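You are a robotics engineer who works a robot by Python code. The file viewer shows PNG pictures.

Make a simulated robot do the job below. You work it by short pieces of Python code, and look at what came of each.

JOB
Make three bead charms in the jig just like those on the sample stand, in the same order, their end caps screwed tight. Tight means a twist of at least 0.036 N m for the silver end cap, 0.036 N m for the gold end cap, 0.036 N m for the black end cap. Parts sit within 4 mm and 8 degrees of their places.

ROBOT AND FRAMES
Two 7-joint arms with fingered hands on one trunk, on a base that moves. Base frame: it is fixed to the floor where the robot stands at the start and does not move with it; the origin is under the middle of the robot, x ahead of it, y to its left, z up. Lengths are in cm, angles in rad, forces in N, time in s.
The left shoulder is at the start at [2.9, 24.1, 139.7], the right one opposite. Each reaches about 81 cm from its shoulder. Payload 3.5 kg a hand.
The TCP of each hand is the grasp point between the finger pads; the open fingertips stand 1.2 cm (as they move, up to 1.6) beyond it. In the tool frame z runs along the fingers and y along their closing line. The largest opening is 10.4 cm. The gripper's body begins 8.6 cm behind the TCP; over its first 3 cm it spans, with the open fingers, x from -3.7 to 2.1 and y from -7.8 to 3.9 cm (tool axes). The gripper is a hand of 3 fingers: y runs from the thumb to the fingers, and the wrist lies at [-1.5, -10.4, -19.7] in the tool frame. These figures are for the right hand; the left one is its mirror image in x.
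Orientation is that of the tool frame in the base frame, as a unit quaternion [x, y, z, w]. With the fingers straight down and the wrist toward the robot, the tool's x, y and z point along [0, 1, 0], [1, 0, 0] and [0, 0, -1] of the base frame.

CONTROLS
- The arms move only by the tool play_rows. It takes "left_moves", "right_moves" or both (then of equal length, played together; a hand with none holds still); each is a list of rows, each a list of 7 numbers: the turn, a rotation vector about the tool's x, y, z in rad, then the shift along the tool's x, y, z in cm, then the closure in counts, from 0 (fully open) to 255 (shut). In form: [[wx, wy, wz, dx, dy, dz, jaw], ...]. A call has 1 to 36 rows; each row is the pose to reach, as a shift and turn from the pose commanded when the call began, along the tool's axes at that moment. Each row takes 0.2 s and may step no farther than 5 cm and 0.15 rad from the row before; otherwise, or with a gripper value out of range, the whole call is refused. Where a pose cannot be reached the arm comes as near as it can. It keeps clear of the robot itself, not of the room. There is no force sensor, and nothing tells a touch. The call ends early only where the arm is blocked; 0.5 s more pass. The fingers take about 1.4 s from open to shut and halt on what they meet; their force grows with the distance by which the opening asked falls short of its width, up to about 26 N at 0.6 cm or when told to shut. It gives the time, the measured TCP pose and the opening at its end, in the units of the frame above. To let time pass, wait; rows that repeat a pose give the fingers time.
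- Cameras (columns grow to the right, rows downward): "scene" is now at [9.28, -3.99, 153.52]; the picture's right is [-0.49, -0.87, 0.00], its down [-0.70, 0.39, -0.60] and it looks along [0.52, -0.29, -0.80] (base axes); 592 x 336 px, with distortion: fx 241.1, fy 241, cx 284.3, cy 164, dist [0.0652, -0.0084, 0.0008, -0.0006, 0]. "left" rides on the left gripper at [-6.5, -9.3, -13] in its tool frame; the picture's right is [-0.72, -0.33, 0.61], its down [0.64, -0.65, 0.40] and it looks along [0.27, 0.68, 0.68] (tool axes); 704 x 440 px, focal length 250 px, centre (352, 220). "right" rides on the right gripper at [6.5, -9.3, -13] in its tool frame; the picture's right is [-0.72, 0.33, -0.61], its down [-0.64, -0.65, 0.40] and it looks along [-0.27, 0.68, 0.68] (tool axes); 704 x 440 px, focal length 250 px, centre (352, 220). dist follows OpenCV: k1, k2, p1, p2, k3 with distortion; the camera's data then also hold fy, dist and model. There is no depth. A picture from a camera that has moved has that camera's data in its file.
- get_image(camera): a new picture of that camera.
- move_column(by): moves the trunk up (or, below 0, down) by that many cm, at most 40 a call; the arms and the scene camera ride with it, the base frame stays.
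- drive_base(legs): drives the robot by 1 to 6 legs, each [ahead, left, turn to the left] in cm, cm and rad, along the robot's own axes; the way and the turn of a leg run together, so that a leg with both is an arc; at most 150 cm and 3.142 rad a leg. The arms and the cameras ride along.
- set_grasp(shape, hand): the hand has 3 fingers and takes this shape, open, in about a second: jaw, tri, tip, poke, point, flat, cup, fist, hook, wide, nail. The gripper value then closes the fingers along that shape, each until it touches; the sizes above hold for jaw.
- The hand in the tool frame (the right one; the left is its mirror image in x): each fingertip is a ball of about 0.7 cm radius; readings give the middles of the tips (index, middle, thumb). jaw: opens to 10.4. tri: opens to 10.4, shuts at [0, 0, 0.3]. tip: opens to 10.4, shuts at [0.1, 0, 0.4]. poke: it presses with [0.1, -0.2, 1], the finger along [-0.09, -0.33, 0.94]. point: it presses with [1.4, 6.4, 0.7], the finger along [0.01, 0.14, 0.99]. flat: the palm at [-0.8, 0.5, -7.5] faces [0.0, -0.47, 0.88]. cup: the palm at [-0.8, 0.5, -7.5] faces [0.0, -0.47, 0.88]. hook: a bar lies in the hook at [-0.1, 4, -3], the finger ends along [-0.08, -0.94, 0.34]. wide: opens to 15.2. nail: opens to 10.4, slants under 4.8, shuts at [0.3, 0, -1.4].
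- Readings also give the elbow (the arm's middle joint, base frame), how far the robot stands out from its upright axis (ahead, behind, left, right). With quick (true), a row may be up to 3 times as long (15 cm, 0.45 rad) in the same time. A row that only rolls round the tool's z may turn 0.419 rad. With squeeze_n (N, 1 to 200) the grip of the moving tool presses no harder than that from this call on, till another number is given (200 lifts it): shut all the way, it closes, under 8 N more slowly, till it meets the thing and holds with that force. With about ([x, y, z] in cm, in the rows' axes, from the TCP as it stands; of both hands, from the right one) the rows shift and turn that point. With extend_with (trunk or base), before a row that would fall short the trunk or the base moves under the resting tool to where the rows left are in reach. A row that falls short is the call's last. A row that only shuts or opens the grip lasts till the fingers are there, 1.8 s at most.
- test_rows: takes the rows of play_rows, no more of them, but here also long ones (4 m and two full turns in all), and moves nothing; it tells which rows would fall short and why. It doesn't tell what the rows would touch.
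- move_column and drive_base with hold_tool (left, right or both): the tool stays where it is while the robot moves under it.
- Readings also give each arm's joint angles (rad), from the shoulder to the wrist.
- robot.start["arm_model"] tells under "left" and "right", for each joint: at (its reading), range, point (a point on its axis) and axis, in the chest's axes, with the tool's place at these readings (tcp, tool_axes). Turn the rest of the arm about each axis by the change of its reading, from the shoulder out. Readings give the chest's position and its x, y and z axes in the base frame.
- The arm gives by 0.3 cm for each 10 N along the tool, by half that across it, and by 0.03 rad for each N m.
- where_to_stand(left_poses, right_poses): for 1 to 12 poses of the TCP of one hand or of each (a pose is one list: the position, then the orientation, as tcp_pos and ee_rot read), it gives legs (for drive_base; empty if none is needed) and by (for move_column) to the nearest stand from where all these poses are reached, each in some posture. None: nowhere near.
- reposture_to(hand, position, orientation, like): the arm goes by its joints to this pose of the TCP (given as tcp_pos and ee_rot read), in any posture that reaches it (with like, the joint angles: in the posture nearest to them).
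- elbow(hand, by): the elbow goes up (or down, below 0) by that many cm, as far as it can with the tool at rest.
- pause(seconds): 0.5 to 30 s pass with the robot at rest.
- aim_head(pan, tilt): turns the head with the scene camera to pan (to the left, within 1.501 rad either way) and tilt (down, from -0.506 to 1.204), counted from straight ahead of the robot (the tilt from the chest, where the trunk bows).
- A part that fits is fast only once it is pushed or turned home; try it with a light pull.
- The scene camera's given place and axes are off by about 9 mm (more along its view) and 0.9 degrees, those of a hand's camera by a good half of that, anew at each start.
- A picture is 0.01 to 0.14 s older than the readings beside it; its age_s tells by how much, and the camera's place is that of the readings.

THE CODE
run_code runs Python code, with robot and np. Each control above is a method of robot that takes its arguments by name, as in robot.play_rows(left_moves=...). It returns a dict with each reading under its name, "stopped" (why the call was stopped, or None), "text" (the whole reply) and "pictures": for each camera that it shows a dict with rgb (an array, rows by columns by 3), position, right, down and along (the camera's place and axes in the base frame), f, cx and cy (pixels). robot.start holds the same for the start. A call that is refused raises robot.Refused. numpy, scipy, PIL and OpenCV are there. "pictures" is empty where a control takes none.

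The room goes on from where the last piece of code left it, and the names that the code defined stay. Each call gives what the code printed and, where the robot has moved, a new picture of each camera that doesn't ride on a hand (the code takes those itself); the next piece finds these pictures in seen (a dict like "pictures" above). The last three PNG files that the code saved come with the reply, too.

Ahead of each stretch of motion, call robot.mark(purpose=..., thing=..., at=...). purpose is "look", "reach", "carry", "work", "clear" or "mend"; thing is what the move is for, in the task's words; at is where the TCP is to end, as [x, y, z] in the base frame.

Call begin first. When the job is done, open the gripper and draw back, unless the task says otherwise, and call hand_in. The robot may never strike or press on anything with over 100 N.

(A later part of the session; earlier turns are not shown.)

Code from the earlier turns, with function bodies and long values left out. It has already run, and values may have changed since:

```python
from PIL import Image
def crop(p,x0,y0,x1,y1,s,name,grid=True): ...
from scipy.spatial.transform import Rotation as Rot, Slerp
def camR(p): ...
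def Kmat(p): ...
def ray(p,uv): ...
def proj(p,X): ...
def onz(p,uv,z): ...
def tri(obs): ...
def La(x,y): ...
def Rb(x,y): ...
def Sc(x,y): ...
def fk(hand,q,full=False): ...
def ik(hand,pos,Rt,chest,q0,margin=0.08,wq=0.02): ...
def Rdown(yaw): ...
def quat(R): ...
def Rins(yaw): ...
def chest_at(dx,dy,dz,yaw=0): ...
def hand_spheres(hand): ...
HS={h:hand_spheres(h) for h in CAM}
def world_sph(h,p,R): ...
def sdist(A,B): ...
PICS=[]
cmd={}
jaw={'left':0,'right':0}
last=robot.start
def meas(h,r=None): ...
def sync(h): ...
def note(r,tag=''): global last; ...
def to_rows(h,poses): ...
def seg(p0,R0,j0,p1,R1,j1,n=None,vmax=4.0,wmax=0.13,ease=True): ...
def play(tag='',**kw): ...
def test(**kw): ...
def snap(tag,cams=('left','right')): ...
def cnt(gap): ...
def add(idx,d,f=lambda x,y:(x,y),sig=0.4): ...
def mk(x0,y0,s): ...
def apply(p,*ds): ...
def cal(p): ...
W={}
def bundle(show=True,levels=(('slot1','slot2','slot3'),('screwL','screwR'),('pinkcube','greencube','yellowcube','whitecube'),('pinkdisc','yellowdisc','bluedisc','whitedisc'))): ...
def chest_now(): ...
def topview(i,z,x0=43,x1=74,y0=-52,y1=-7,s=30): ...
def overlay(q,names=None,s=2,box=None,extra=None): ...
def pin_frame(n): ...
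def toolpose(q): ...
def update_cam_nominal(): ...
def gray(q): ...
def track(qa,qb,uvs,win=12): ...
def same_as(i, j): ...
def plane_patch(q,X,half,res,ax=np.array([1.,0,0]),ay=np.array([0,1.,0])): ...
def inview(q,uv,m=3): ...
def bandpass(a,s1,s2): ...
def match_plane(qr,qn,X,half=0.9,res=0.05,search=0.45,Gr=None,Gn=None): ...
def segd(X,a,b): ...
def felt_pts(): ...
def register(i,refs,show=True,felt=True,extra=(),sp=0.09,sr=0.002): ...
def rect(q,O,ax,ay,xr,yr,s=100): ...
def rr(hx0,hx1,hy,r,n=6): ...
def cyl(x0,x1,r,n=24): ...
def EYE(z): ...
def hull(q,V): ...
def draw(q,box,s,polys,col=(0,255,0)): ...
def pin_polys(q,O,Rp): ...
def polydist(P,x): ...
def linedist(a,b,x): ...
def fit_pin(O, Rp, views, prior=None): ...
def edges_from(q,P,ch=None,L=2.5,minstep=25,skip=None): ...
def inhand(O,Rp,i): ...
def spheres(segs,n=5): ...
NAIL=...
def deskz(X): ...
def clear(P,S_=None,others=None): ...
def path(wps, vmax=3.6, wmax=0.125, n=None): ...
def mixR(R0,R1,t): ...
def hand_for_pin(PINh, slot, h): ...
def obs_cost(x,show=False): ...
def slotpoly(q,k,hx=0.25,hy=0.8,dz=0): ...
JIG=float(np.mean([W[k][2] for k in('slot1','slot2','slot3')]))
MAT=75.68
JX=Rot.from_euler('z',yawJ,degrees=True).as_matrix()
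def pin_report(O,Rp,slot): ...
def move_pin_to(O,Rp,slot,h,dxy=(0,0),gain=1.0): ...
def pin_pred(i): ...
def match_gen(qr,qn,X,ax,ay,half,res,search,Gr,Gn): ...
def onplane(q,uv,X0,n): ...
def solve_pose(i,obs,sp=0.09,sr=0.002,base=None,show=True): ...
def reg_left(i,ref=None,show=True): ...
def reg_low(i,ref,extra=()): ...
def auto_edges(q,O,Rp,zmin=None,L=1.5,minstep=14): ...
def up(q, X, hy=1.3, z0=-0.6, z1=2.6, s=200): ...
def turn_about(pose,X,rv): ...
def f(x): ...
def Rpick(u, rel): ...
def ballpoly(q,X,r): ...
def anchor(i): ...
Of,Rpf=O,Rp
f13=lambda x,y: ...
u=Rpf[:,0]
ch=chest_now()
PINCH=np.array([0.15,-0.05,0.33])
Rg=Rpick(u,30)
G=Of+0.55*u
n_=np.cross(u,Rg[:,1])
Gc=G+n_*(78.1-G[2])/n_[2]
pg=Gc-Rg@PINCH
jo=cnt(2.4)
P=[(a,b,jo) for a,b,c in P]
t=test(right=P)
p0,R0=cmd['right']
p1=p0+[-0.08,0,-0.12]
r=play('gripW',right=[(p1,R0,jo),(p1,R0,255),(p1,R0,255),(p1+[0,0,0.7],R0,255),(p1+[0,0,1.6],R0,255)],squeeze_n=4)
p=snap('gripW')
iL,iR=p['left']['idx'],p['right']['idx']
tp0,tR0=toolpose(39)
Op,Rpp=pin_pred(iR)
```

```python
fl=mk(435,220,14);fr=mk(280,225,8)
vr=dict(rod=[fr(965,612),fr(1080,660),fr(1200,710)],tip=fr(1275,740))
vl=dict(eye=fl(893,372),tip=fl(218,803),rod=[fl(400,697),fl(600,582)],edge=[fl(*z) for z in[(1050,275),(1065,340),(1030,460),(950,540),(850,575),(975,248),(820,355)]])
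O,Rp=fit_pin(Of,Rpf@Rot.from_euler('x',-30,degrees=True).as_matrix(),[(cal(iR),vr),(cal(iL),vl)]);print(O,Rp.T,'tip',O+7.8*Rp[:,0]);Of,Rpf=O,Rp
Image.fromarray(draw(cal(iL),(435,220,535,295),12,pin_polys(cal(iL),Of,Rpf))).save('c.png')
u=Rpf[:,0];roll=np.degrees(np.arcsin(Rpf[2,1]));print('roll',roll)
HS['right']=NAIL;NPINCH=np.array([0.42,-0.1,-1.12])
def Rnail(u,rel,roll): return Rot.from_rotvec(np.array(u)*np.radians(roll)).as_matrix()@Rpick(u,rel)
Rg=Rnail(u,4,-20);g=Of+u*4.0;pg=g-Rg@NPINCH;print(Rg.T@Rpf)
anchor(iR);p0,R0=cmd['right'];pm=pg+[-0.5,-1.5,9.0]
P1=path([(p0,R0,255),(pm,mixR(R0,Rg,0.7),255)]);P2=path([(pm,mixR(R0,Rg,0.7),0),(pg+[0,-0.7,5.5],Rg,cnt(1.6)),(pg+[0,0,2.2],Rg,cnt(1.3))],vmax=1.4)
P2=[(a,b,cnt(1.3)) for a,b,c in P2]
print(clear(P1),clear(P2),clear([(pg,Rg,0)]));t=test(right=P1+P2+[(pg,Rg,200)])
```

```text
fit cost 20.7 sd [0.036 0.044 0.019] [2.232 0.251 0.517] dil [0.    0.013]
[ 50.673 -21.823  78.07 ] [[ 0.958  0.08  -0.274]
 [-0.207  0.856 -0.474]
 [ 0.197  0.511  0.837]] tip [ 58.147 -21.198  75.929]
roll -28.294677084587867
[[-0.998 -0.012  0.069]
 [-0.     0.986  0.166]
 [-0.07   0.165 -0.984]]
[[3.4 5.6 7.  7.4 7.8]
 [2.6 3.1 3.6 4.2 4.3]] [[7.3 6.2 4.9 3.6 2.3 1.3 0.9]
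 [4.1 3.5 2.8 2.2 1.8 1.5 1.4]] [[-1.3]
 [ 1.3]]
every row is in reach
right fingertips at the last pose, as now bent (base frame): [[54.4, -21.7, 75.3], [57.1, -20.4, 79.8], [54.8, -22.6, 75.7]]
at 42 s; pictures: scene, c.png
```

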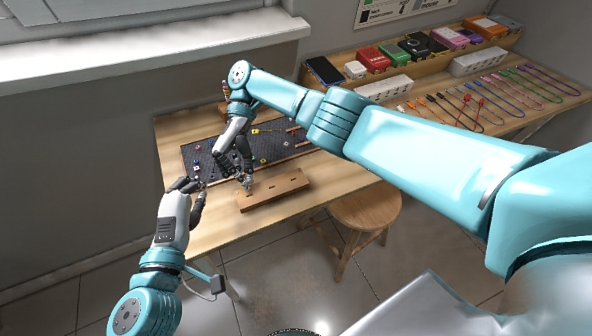

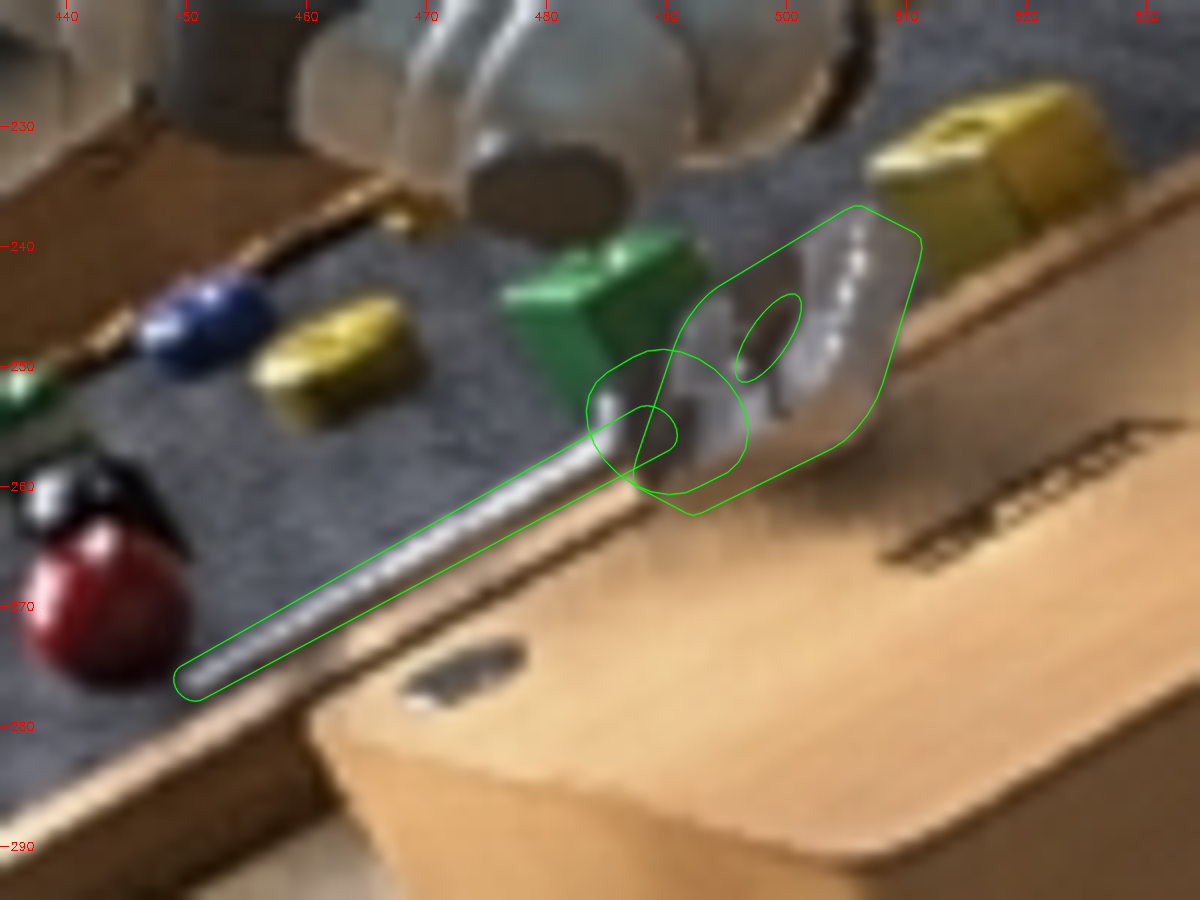

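```python
def deskz(X):
    X=np.atleast_2d(X);a=(X[:,:3]-W['slot2'])@JX
    z=np.where(a[:,0]>-6.9-X[:,3],75.2,0.)
    z=np.where((a[:,0]>6.8-X[:,3])&(a[:,0]<22.5+X[:,3])&(a[:,1]<18+X[:,3])&(a[:,1]>-22+-X[:,3]),76.02,z)
    z=np.where((abs(a[:,0])<2.5+X[:,3])&(abs(a[:,1])<8.5+X[:,3]),JIG,z)
    return z
ITEMS={k:W[k].copy() for k in ['pinkcube','greencube','yellowcube','whitecube2','pinkdisc','yellowdisc','bluedisc','whitedisc','redround1','redround2','blueround','pinkround','purpleround','yellowround','whiteround','bluestripe','greenstripe','redstripe','silvercap','blackcap','goldcap']}
def item_sph(skip=()):
    return np.array([[v[0],v[1],MAT+(0.35 if 'disc' in k else 0.75 if 'stripe' in k else 0.6),0.9 if 'cube' in k or 'stripe' in k else 0.75] for k,v in ITEMS.items() if k not in skip])
Rg=Rnail(u,4,-13);g=Of+u*4.0;pg=g-Rg@NPINCH
pm=pg+[-0.5,-1.5,9.0]
P1=path([(p0,R0,255),(pm,mixR(R0,Rg,0.7),255)]);P2=path([(pm,mixR(R0,Rg,0.7),0),(pg+[0,-0.7,5.5],Rg,0),(pg+[0,0,1.6],Rg,0)],vmax=1.4)
P2=[(a,b,cnt(1.3)) for a,b,c in P2]
print(clear(P1),clear(P2),clear([(pg,Rg,0)],others=item_sph()))
robot.mark(purpose='mend',thing='silver pin',at=list(map(float,pg)))
play('rise',right=P1)
r=note(robot.set_grasp(shape='nail',hand='right'),'nail');jaw['right']=0
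r=play('overrod',right=P2);print(r['right_fingertips'])
p=snap('overrod');iL,iR=p['left']['idx'],p['right']['idx'];reg_left(iL);o=register(iR,[29,31,35,11])
tp,tR=toolpose(iR);print('tcp',tp,'cmd',cmd['right'][0])
Image.fromarray(draw(cal(iR),(270,205,410,320),10,pin_polys(cal(iR),Of,Rpf))).save('a.png')
Image.fromarray(draw(cal(iL),(405,200,535,300),10,pin_polys(cal(iL),Of,Rpf))).save('b.png')
```

```text
[[3.4 7.  8.3 9.  9.4]
 [2.6 3.1 3.7 4.3 4.5]] [[8.9 7.8 6.4 5.  3.5 2.5 2. ]
 [4.2 3.6 2.9 2.2 1.9 1.8 1.8]] [[0.4]
 [1.8]
 [3. ]]
rise right t 43.5 pos [ 54.17 -23.15  84.64] err [ 0.136  0.011 -0.143] roterr [-0.002 -0.003 -0.002] gap 0.0 q [1.288, 0.314, -0.909, 1.031, 1.585, -1.848, -0.846]
overrod right t 46.4 pos [ 54.6  -21.67  77.28] err [ 0.066 -0.009 -0.103] roterr [ 0.001  0.004 -0.004] gap 1.86 q [1.199, 0.279, -0.977, 1.037, 1.429, -1.676, -0.946]
[[0.23, 1.19, -1.38], [-0.94, -0.46, -4.92], [0.18, -1.89, -1.49]]
reg 42 left 18 med 0.06 max 0.27 [ 0.005 -0.022  0.045] [-1.596 -1.112 -0.749]
reg 43 right 20 med err 0.26 max 0.67 [-0.194  0.007 -0.062] [-0.338  0.263  0.111]
tcp [ 54.568 -21.576  77.242] cmd [ 54.534 -21.661  77.383]
at 46 s; pictures: scene, a.png, b.png
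```

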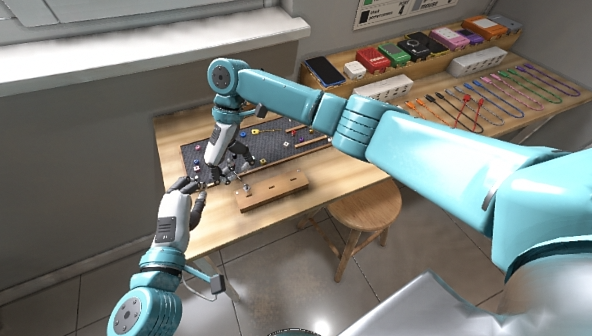

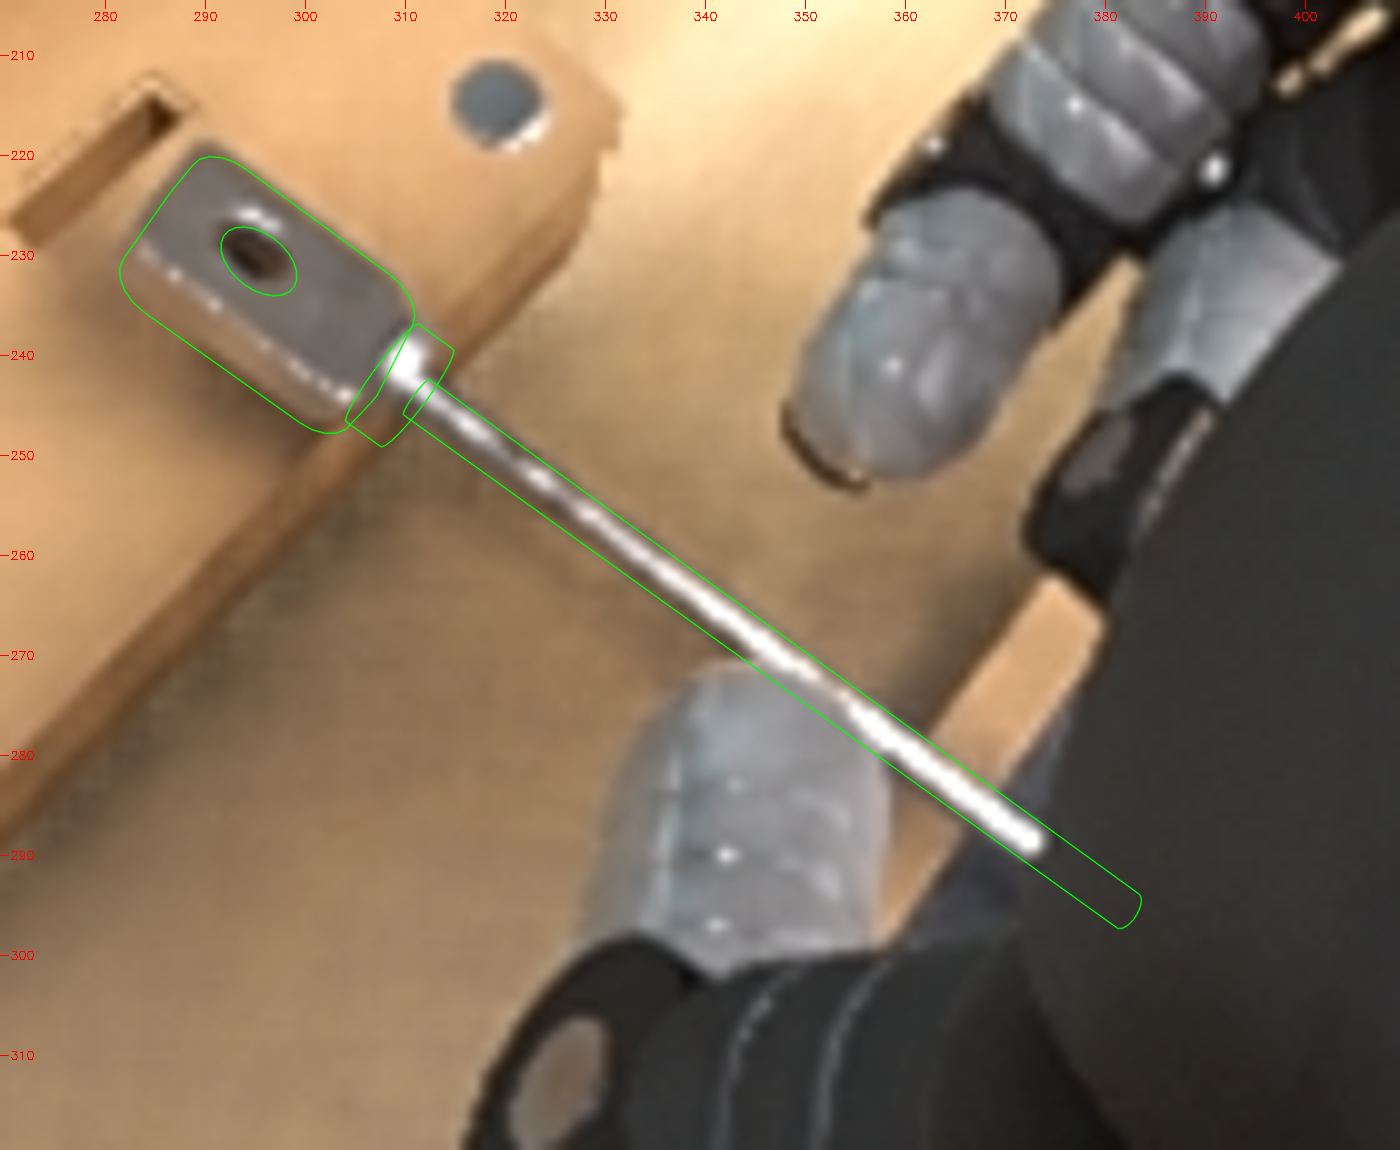

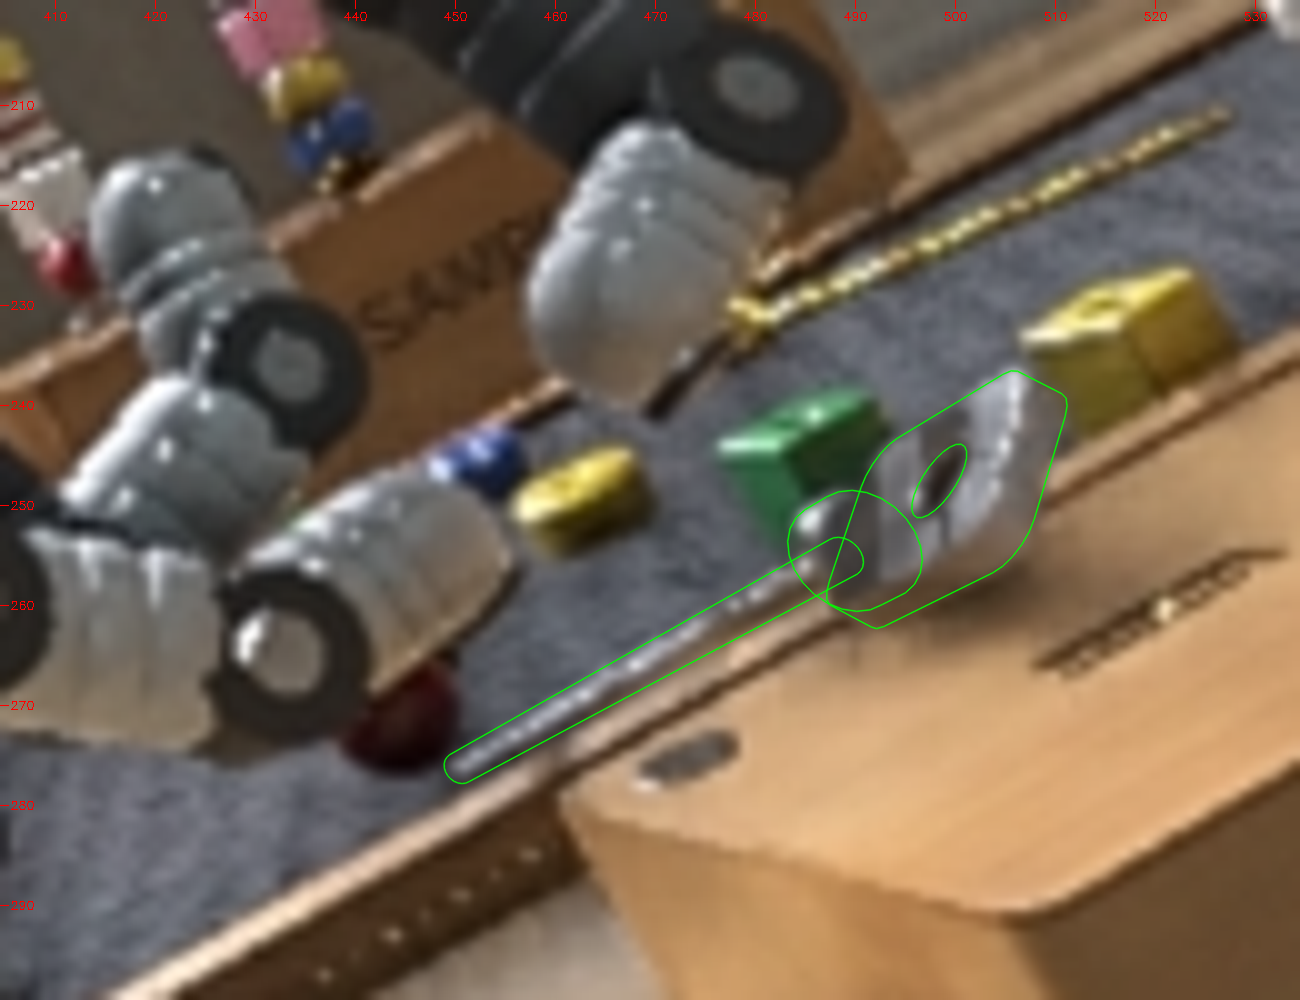

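```python
anchor(iR);p0,R0=cmd['right'];NPINCH=np.array([0.42,-0.2,-1.12]);pg=g-Rg@NPINCH;j=jaw['right']
P=seg(p0,R0,j,pg,Rg,j,n=3)+[(pg,Rg,j)]
r=play('atrod',right=P);print(r['right_fingertips'])
p=snap('atrod');iL,iR=p['left']['idx'],p['right']['idx'];reg_left(iL);o=register(iR,[29,31,43])
tp,tR=toolpose(iR);print('tcp',tp,'cmd',cmd['right'][0]);inhand(Of,Rpf,iR)
Image.fromarray(draw(cal(iR),(300,205,410,310),11,pin_polys(cal(iR),Of,Rpf))).save('a.png')
Image.fromarray(draw(cal(iL),(420,220,520,300),13,pin_polys(cal(iL),Of,Rpf))).save('b.png')
```

```text
atrod right t 47.4 pos [ 54.78 -21.81  75.96] err [ 0.26  -0.245  0.199] roterr [-0.003 -0.003 -0.004] gap 1.29 q [1.18, 0.274, -0.984, 1.016, 1.412, -1.648, -0.97]
[[0.26, 1.38, -1.4], [-0.77, -0.41, -4.68], [0.26, -1.39, -1.51]]
reg 44 left 18 med 0.07 max 0.29 [ 0.004 -0.027  0.042] [-1.748 -1.059 -0.912]
reg 45 right 18 med err 0.17 max 0.71 [-0.146 -0.1    0.069] [0.647 0.241 0.486]
tcp [ 54.507 -21.707  75.754] cmd [ 54.52  -21.565  75.761]
in hand eye [ 4.388 -0.091 -0.901] axes [[-0.998, 0.005, -0.066], [-0.014, 0.959, 0.282], [0.065, 0.283, -0.957]] rod at fingers [ 0.35 -0.07 -1.17] along 4.05
at 47 s; pictures: scene, a.png, b.png
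```

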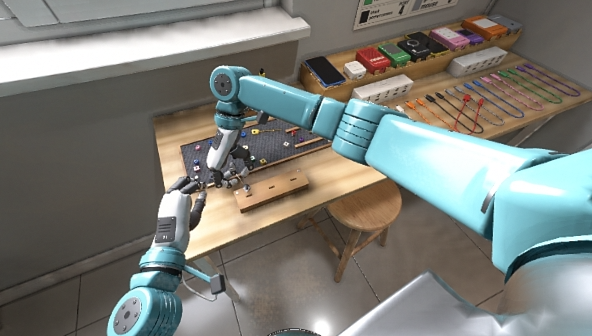

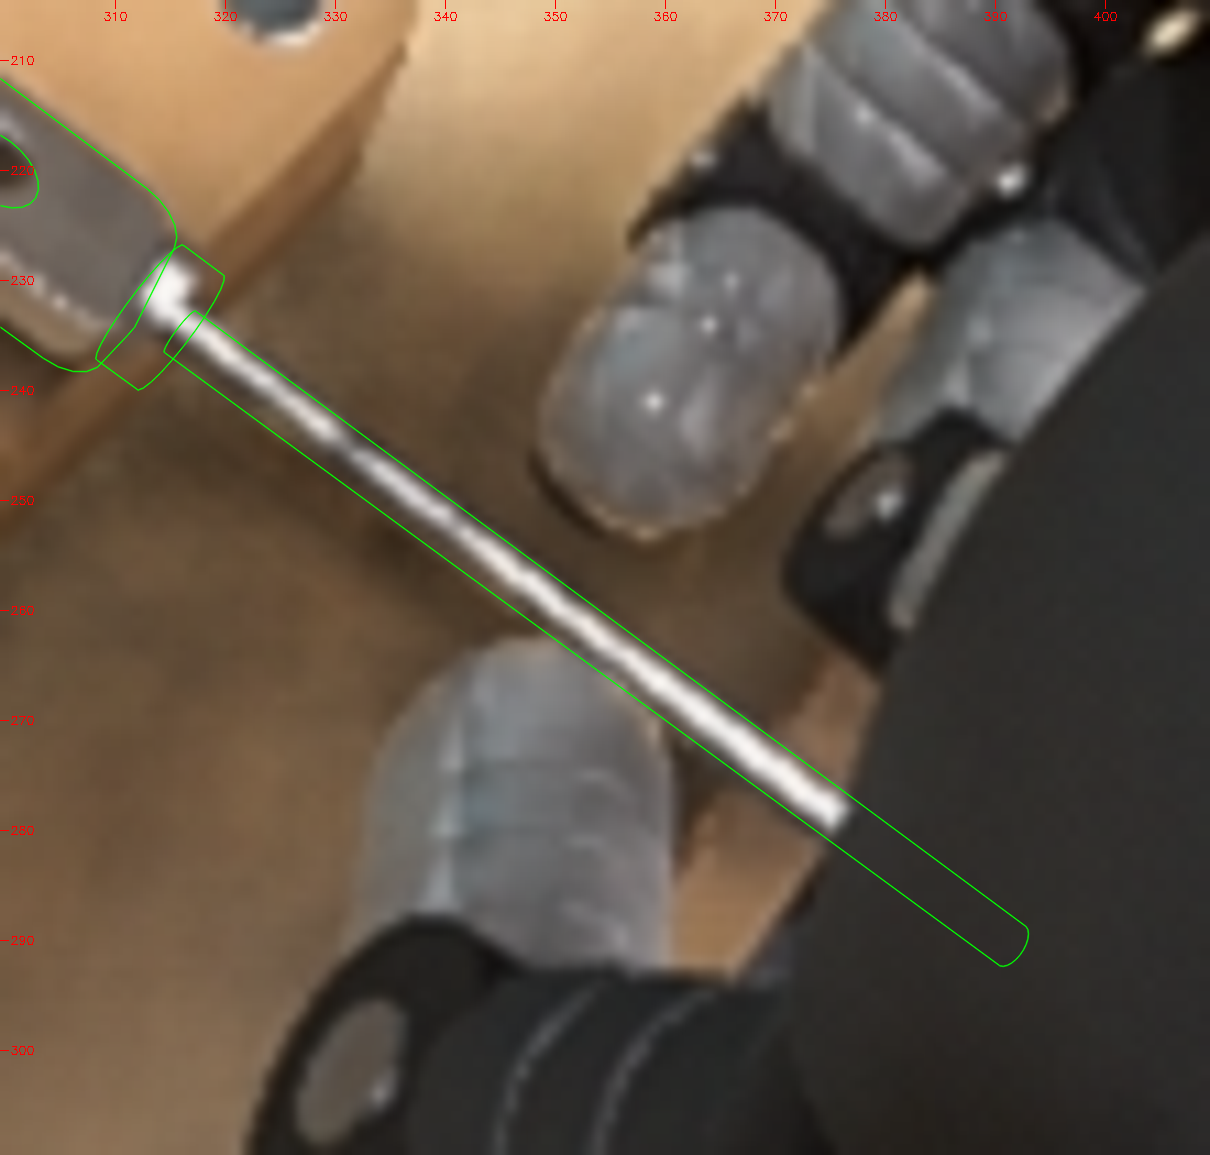

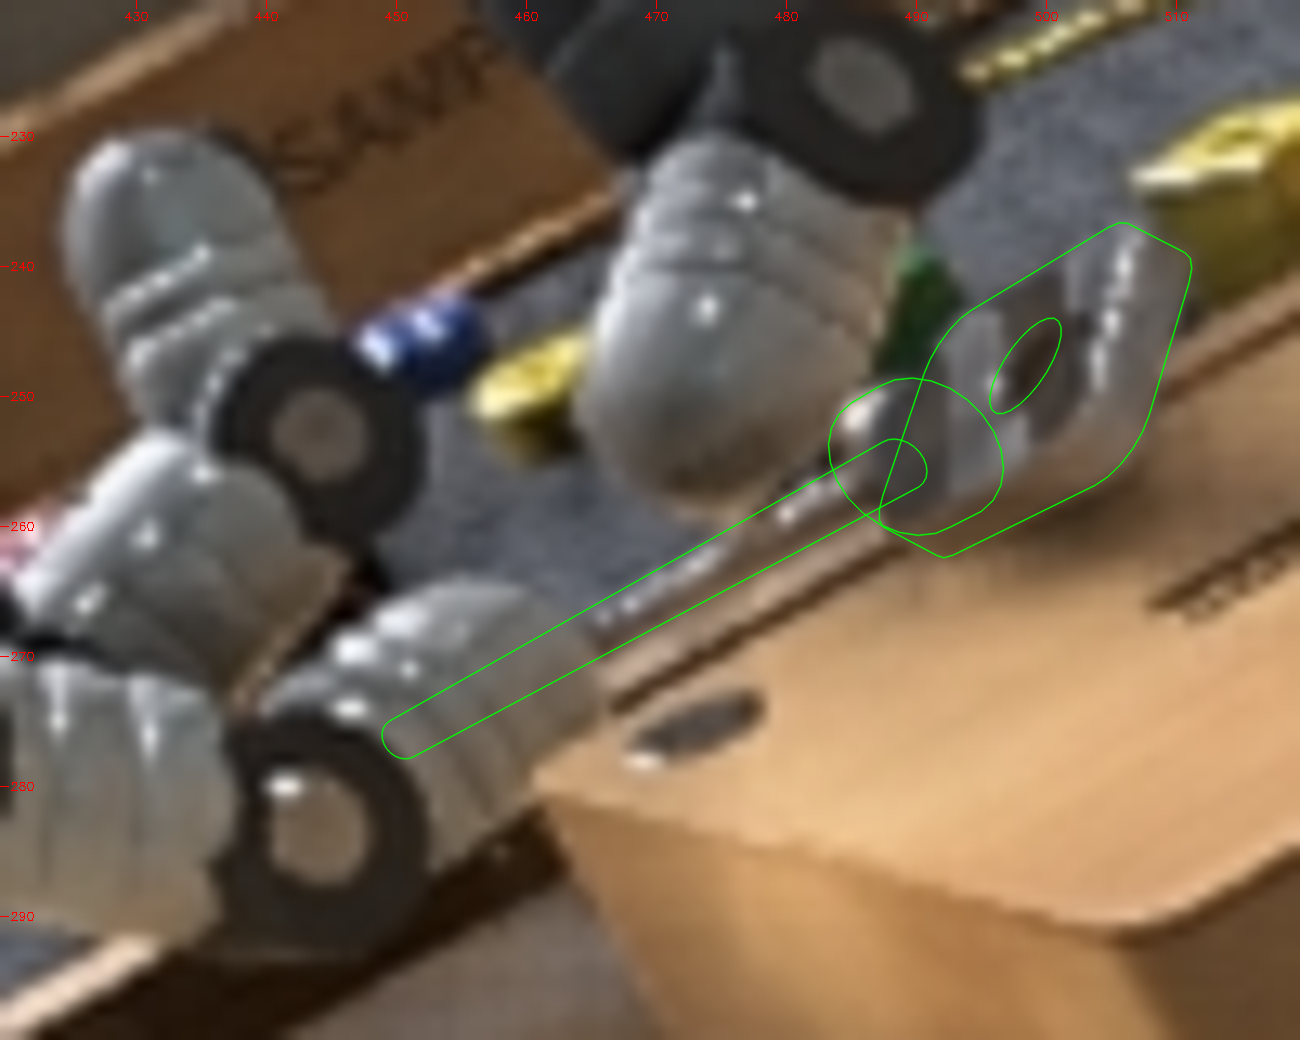

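```python
anchor(iR);p0,R0=cmd['right']
r=play('shut',right=[(p0,R0,255),(p0,R0,255)],squeeze_n=5);print(r['right_fingertips'])
p=snap('shut');iL,iR=p['left']['idx'],p['right']['idx'];reg_left(iL);o=register(iR,[45])
Image.fromarray(draw(cal(iR),(280,200,400,300),11,pin_polys(cal(iR),Of,Rpf))).save('a.png')
Image.fromarray(draw(cal(iL),(420,220,520,300),13,pin_polys(cal(iL),Of,Rpf))).save('b.png')
```

```text
shut right t 49.0 pos [ 54.79 -21.82  75.99] err [ 0.283 -0.113  0.236] roterr [-0.001  0.002 -0.001] gap 0.02 q [1.18, 0.274, -0.984, 1.018, 1.412, -1.649, -0.97]
[[0.46, 0.55, -1.34], [-0.78, -0.39, -5.11], [0.22, -0.82, -1.53]]
reg 46 left 18 med 0.05 max 0.22 [ 0.004 -0.028  0.04 ] [-1.663 -1.101 -0.909]
reg 47 right 8 med err 0.08 max 0.3 [-0.13  -0.094  0.065] [ 0.547 -0.533  0.661]
at 49 s; pictures: scene, a.png, b.png
```

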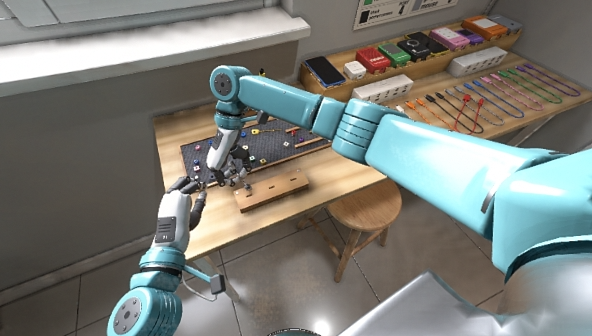

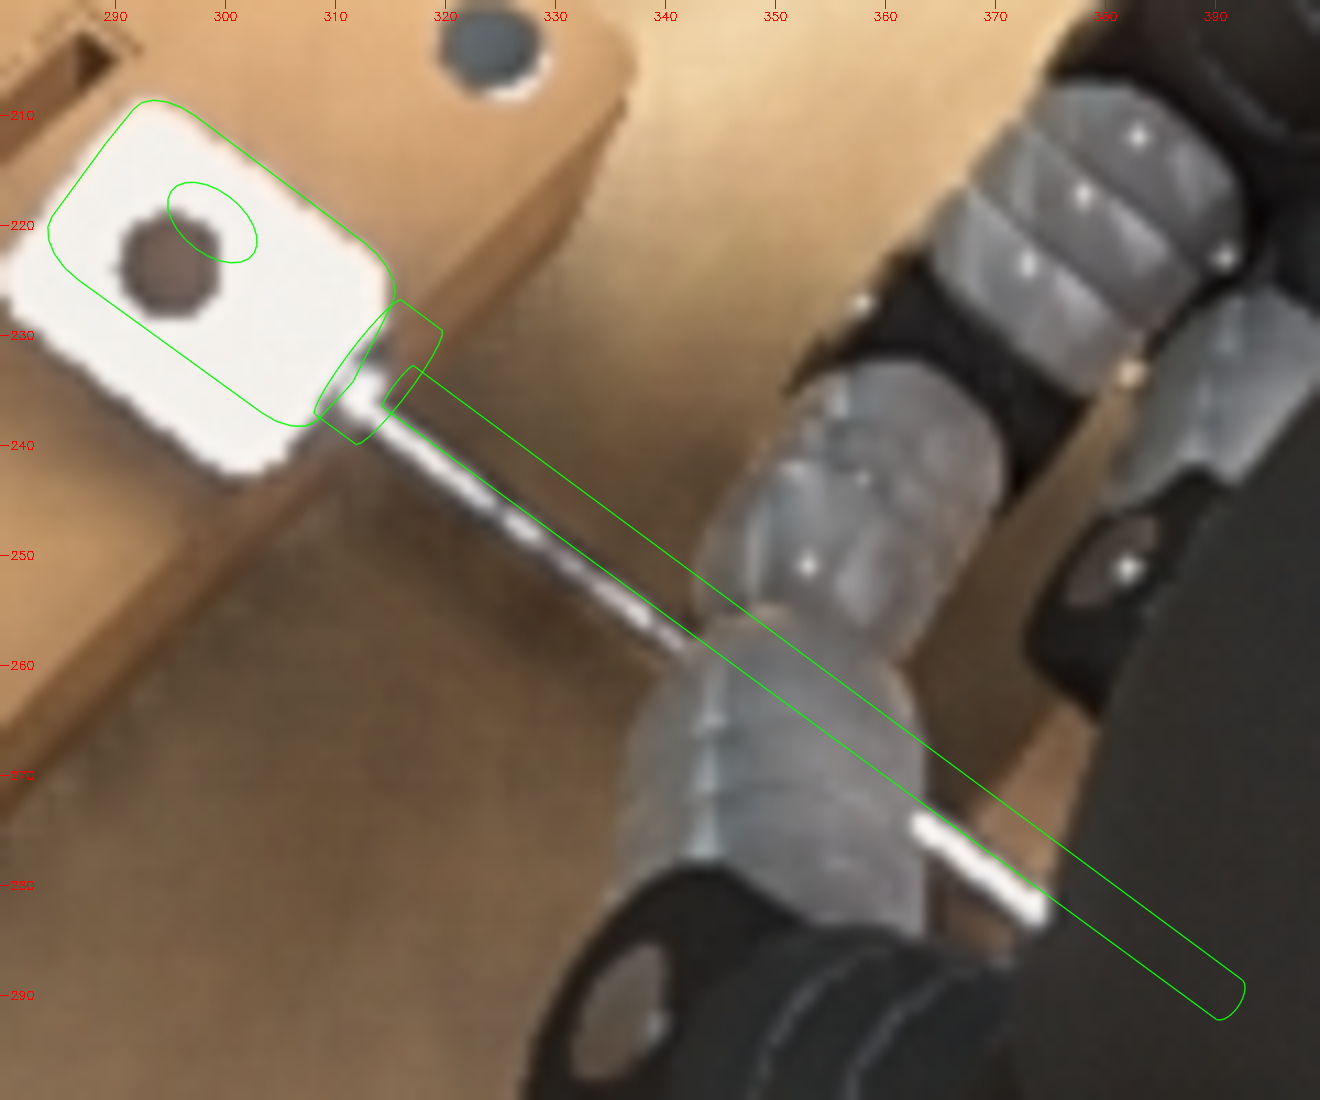

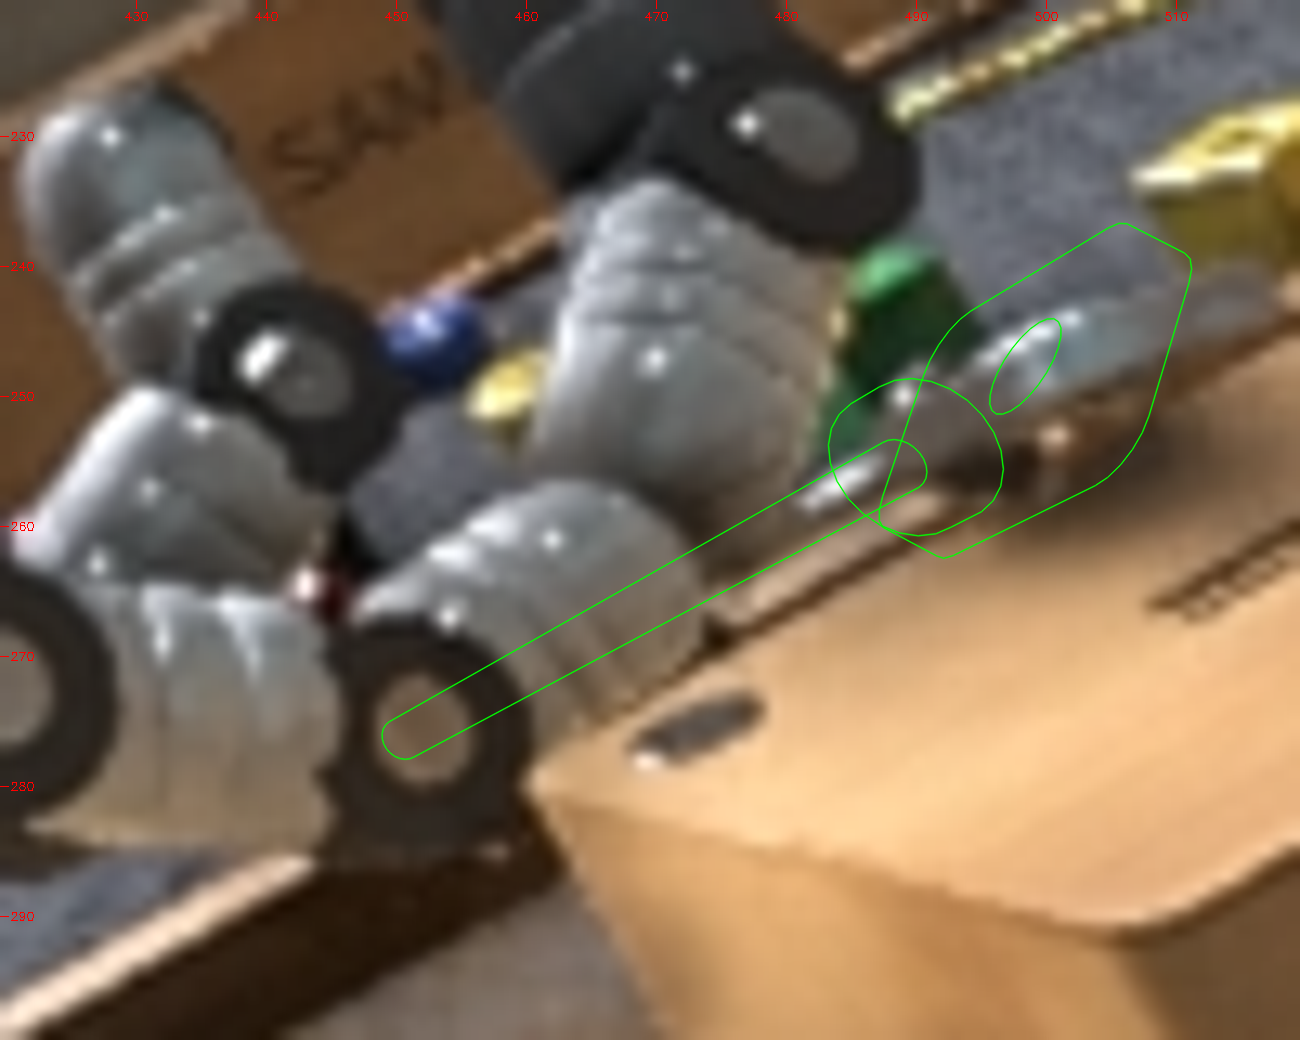

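```python
import inspect
Image.fromarray(PICS[46]['rgb']).resize((1408,880),Image.BICUBIC).save('l.png')
Image.fromarray(PICS[47]['rgb']).resize((1408,880),Image.BICUBIC).save('r.png')
Image.fromarray(PICS[21]['rgb']).resize((1408,880),Image.BICUBIC).save('r21.png')
```

```text
at 49 s; pictures: l.png, r.png, r21.png
```

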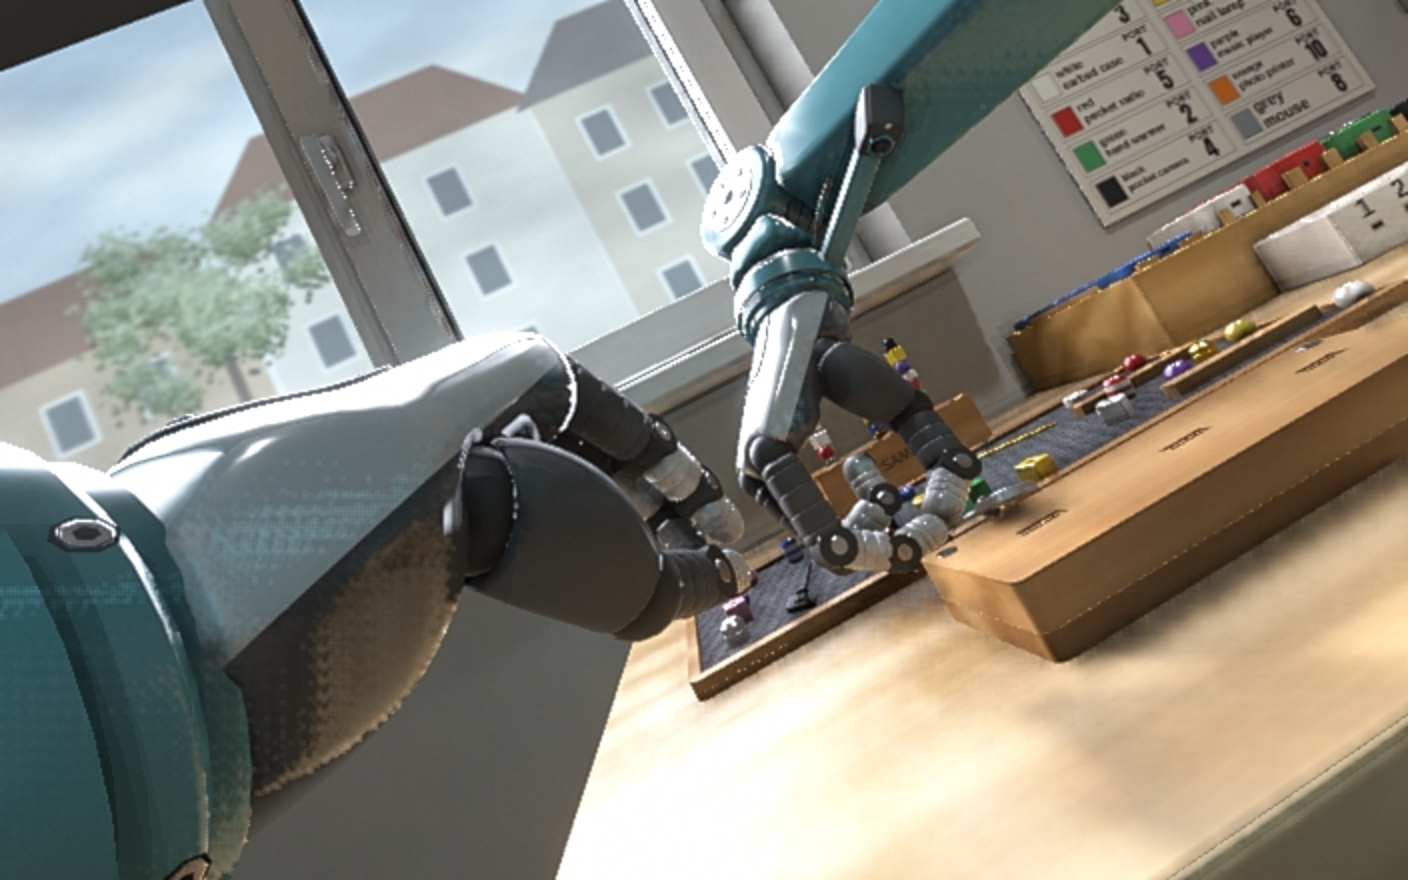

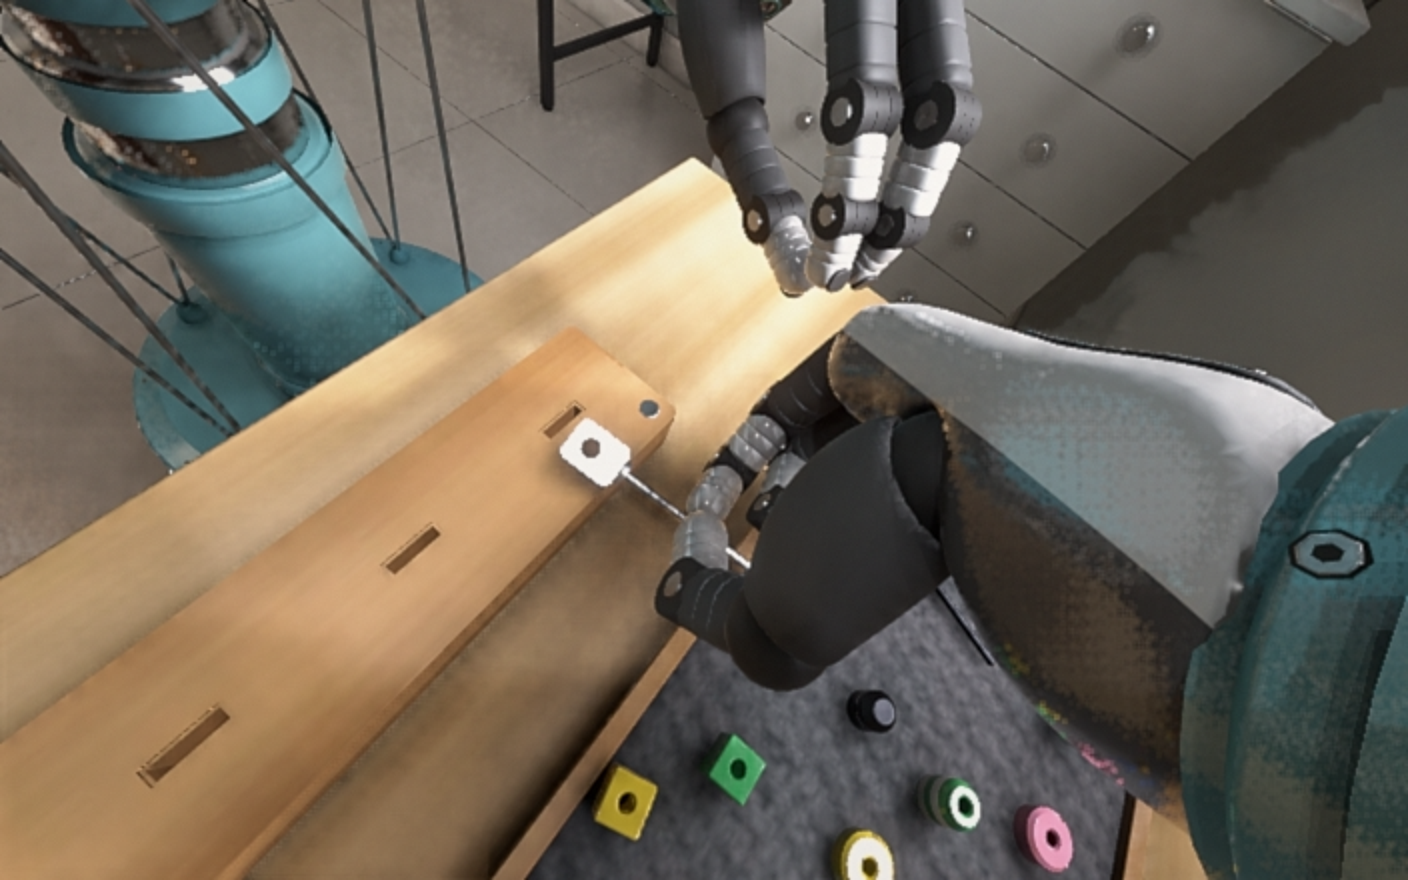

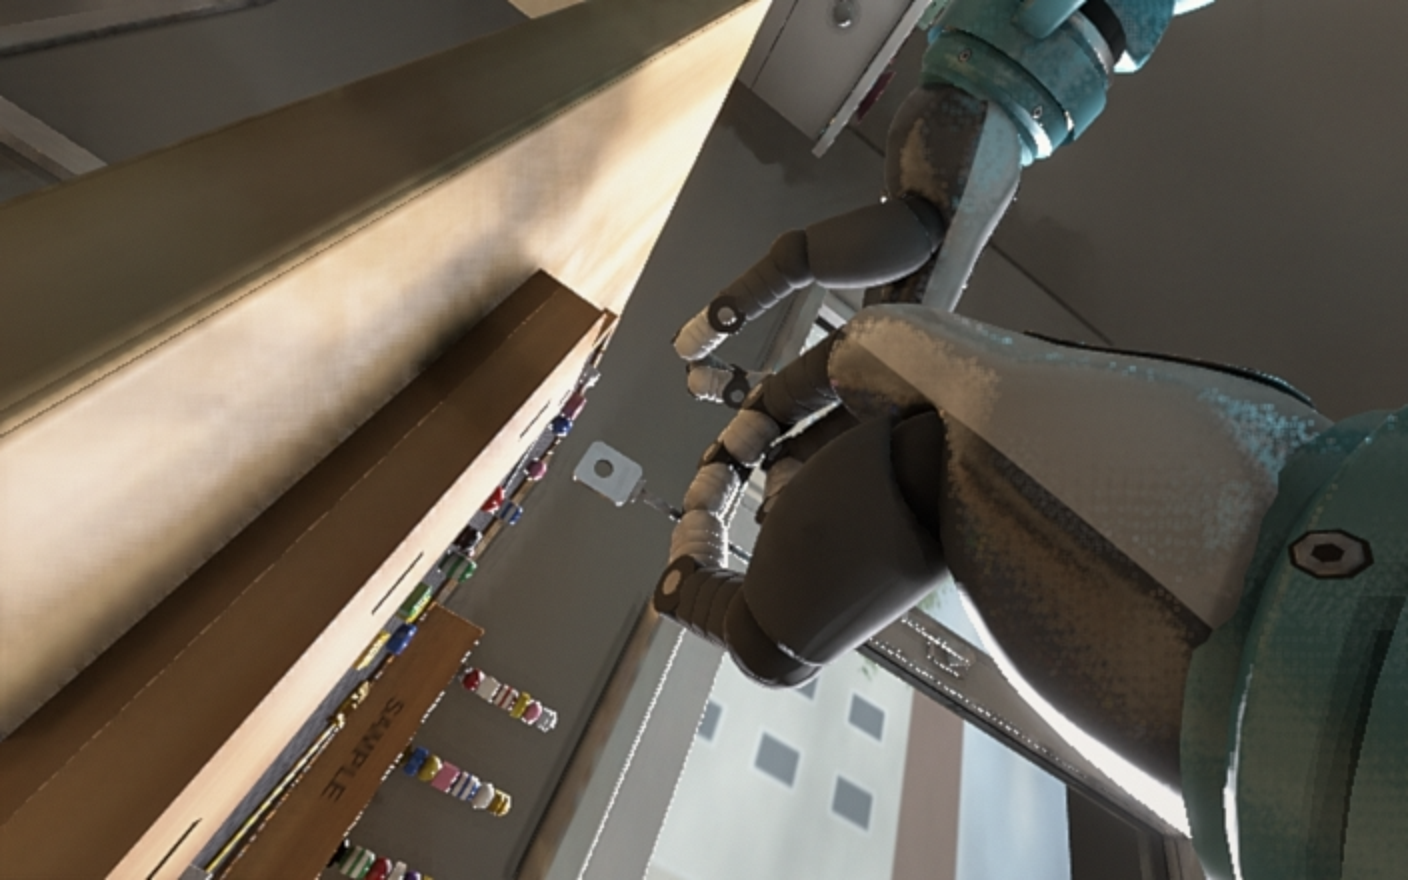

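```python
p0,R0=cmd['right']
P=[(p0+[0,0,0.8*k],R0,255) for k in range(1,6)]
robot.mark(purpose='carry',thing='silver pin',at=[float(v) for v in P[-1][0]])
play('lift',right=P)
s=snap('lifted');print(s['left']['idx'],s['right']['idx'],last['right_fingertips'])
crop(s['left'],420,180,560,300,9,'l.png');crop(s['right'],260,190,400,310,9,'r.png')
```

```text
lift right t 50.4 pos [ 54.68 -21.73  79.82] err [ 0.173 -0.023  0.066] roterr [-0. -0. -0.] gap 0.02 q [1.23, 0.311, -0.983, 1.114, 1.463, -1.703, -0.885]
48 49 [[0.4, 0.47, -1.29], [-0.82, -0.26, -5.72], [0.3, -0.78, -1.5]]
at 50 s; pictures: scene, l.png, r.png
```

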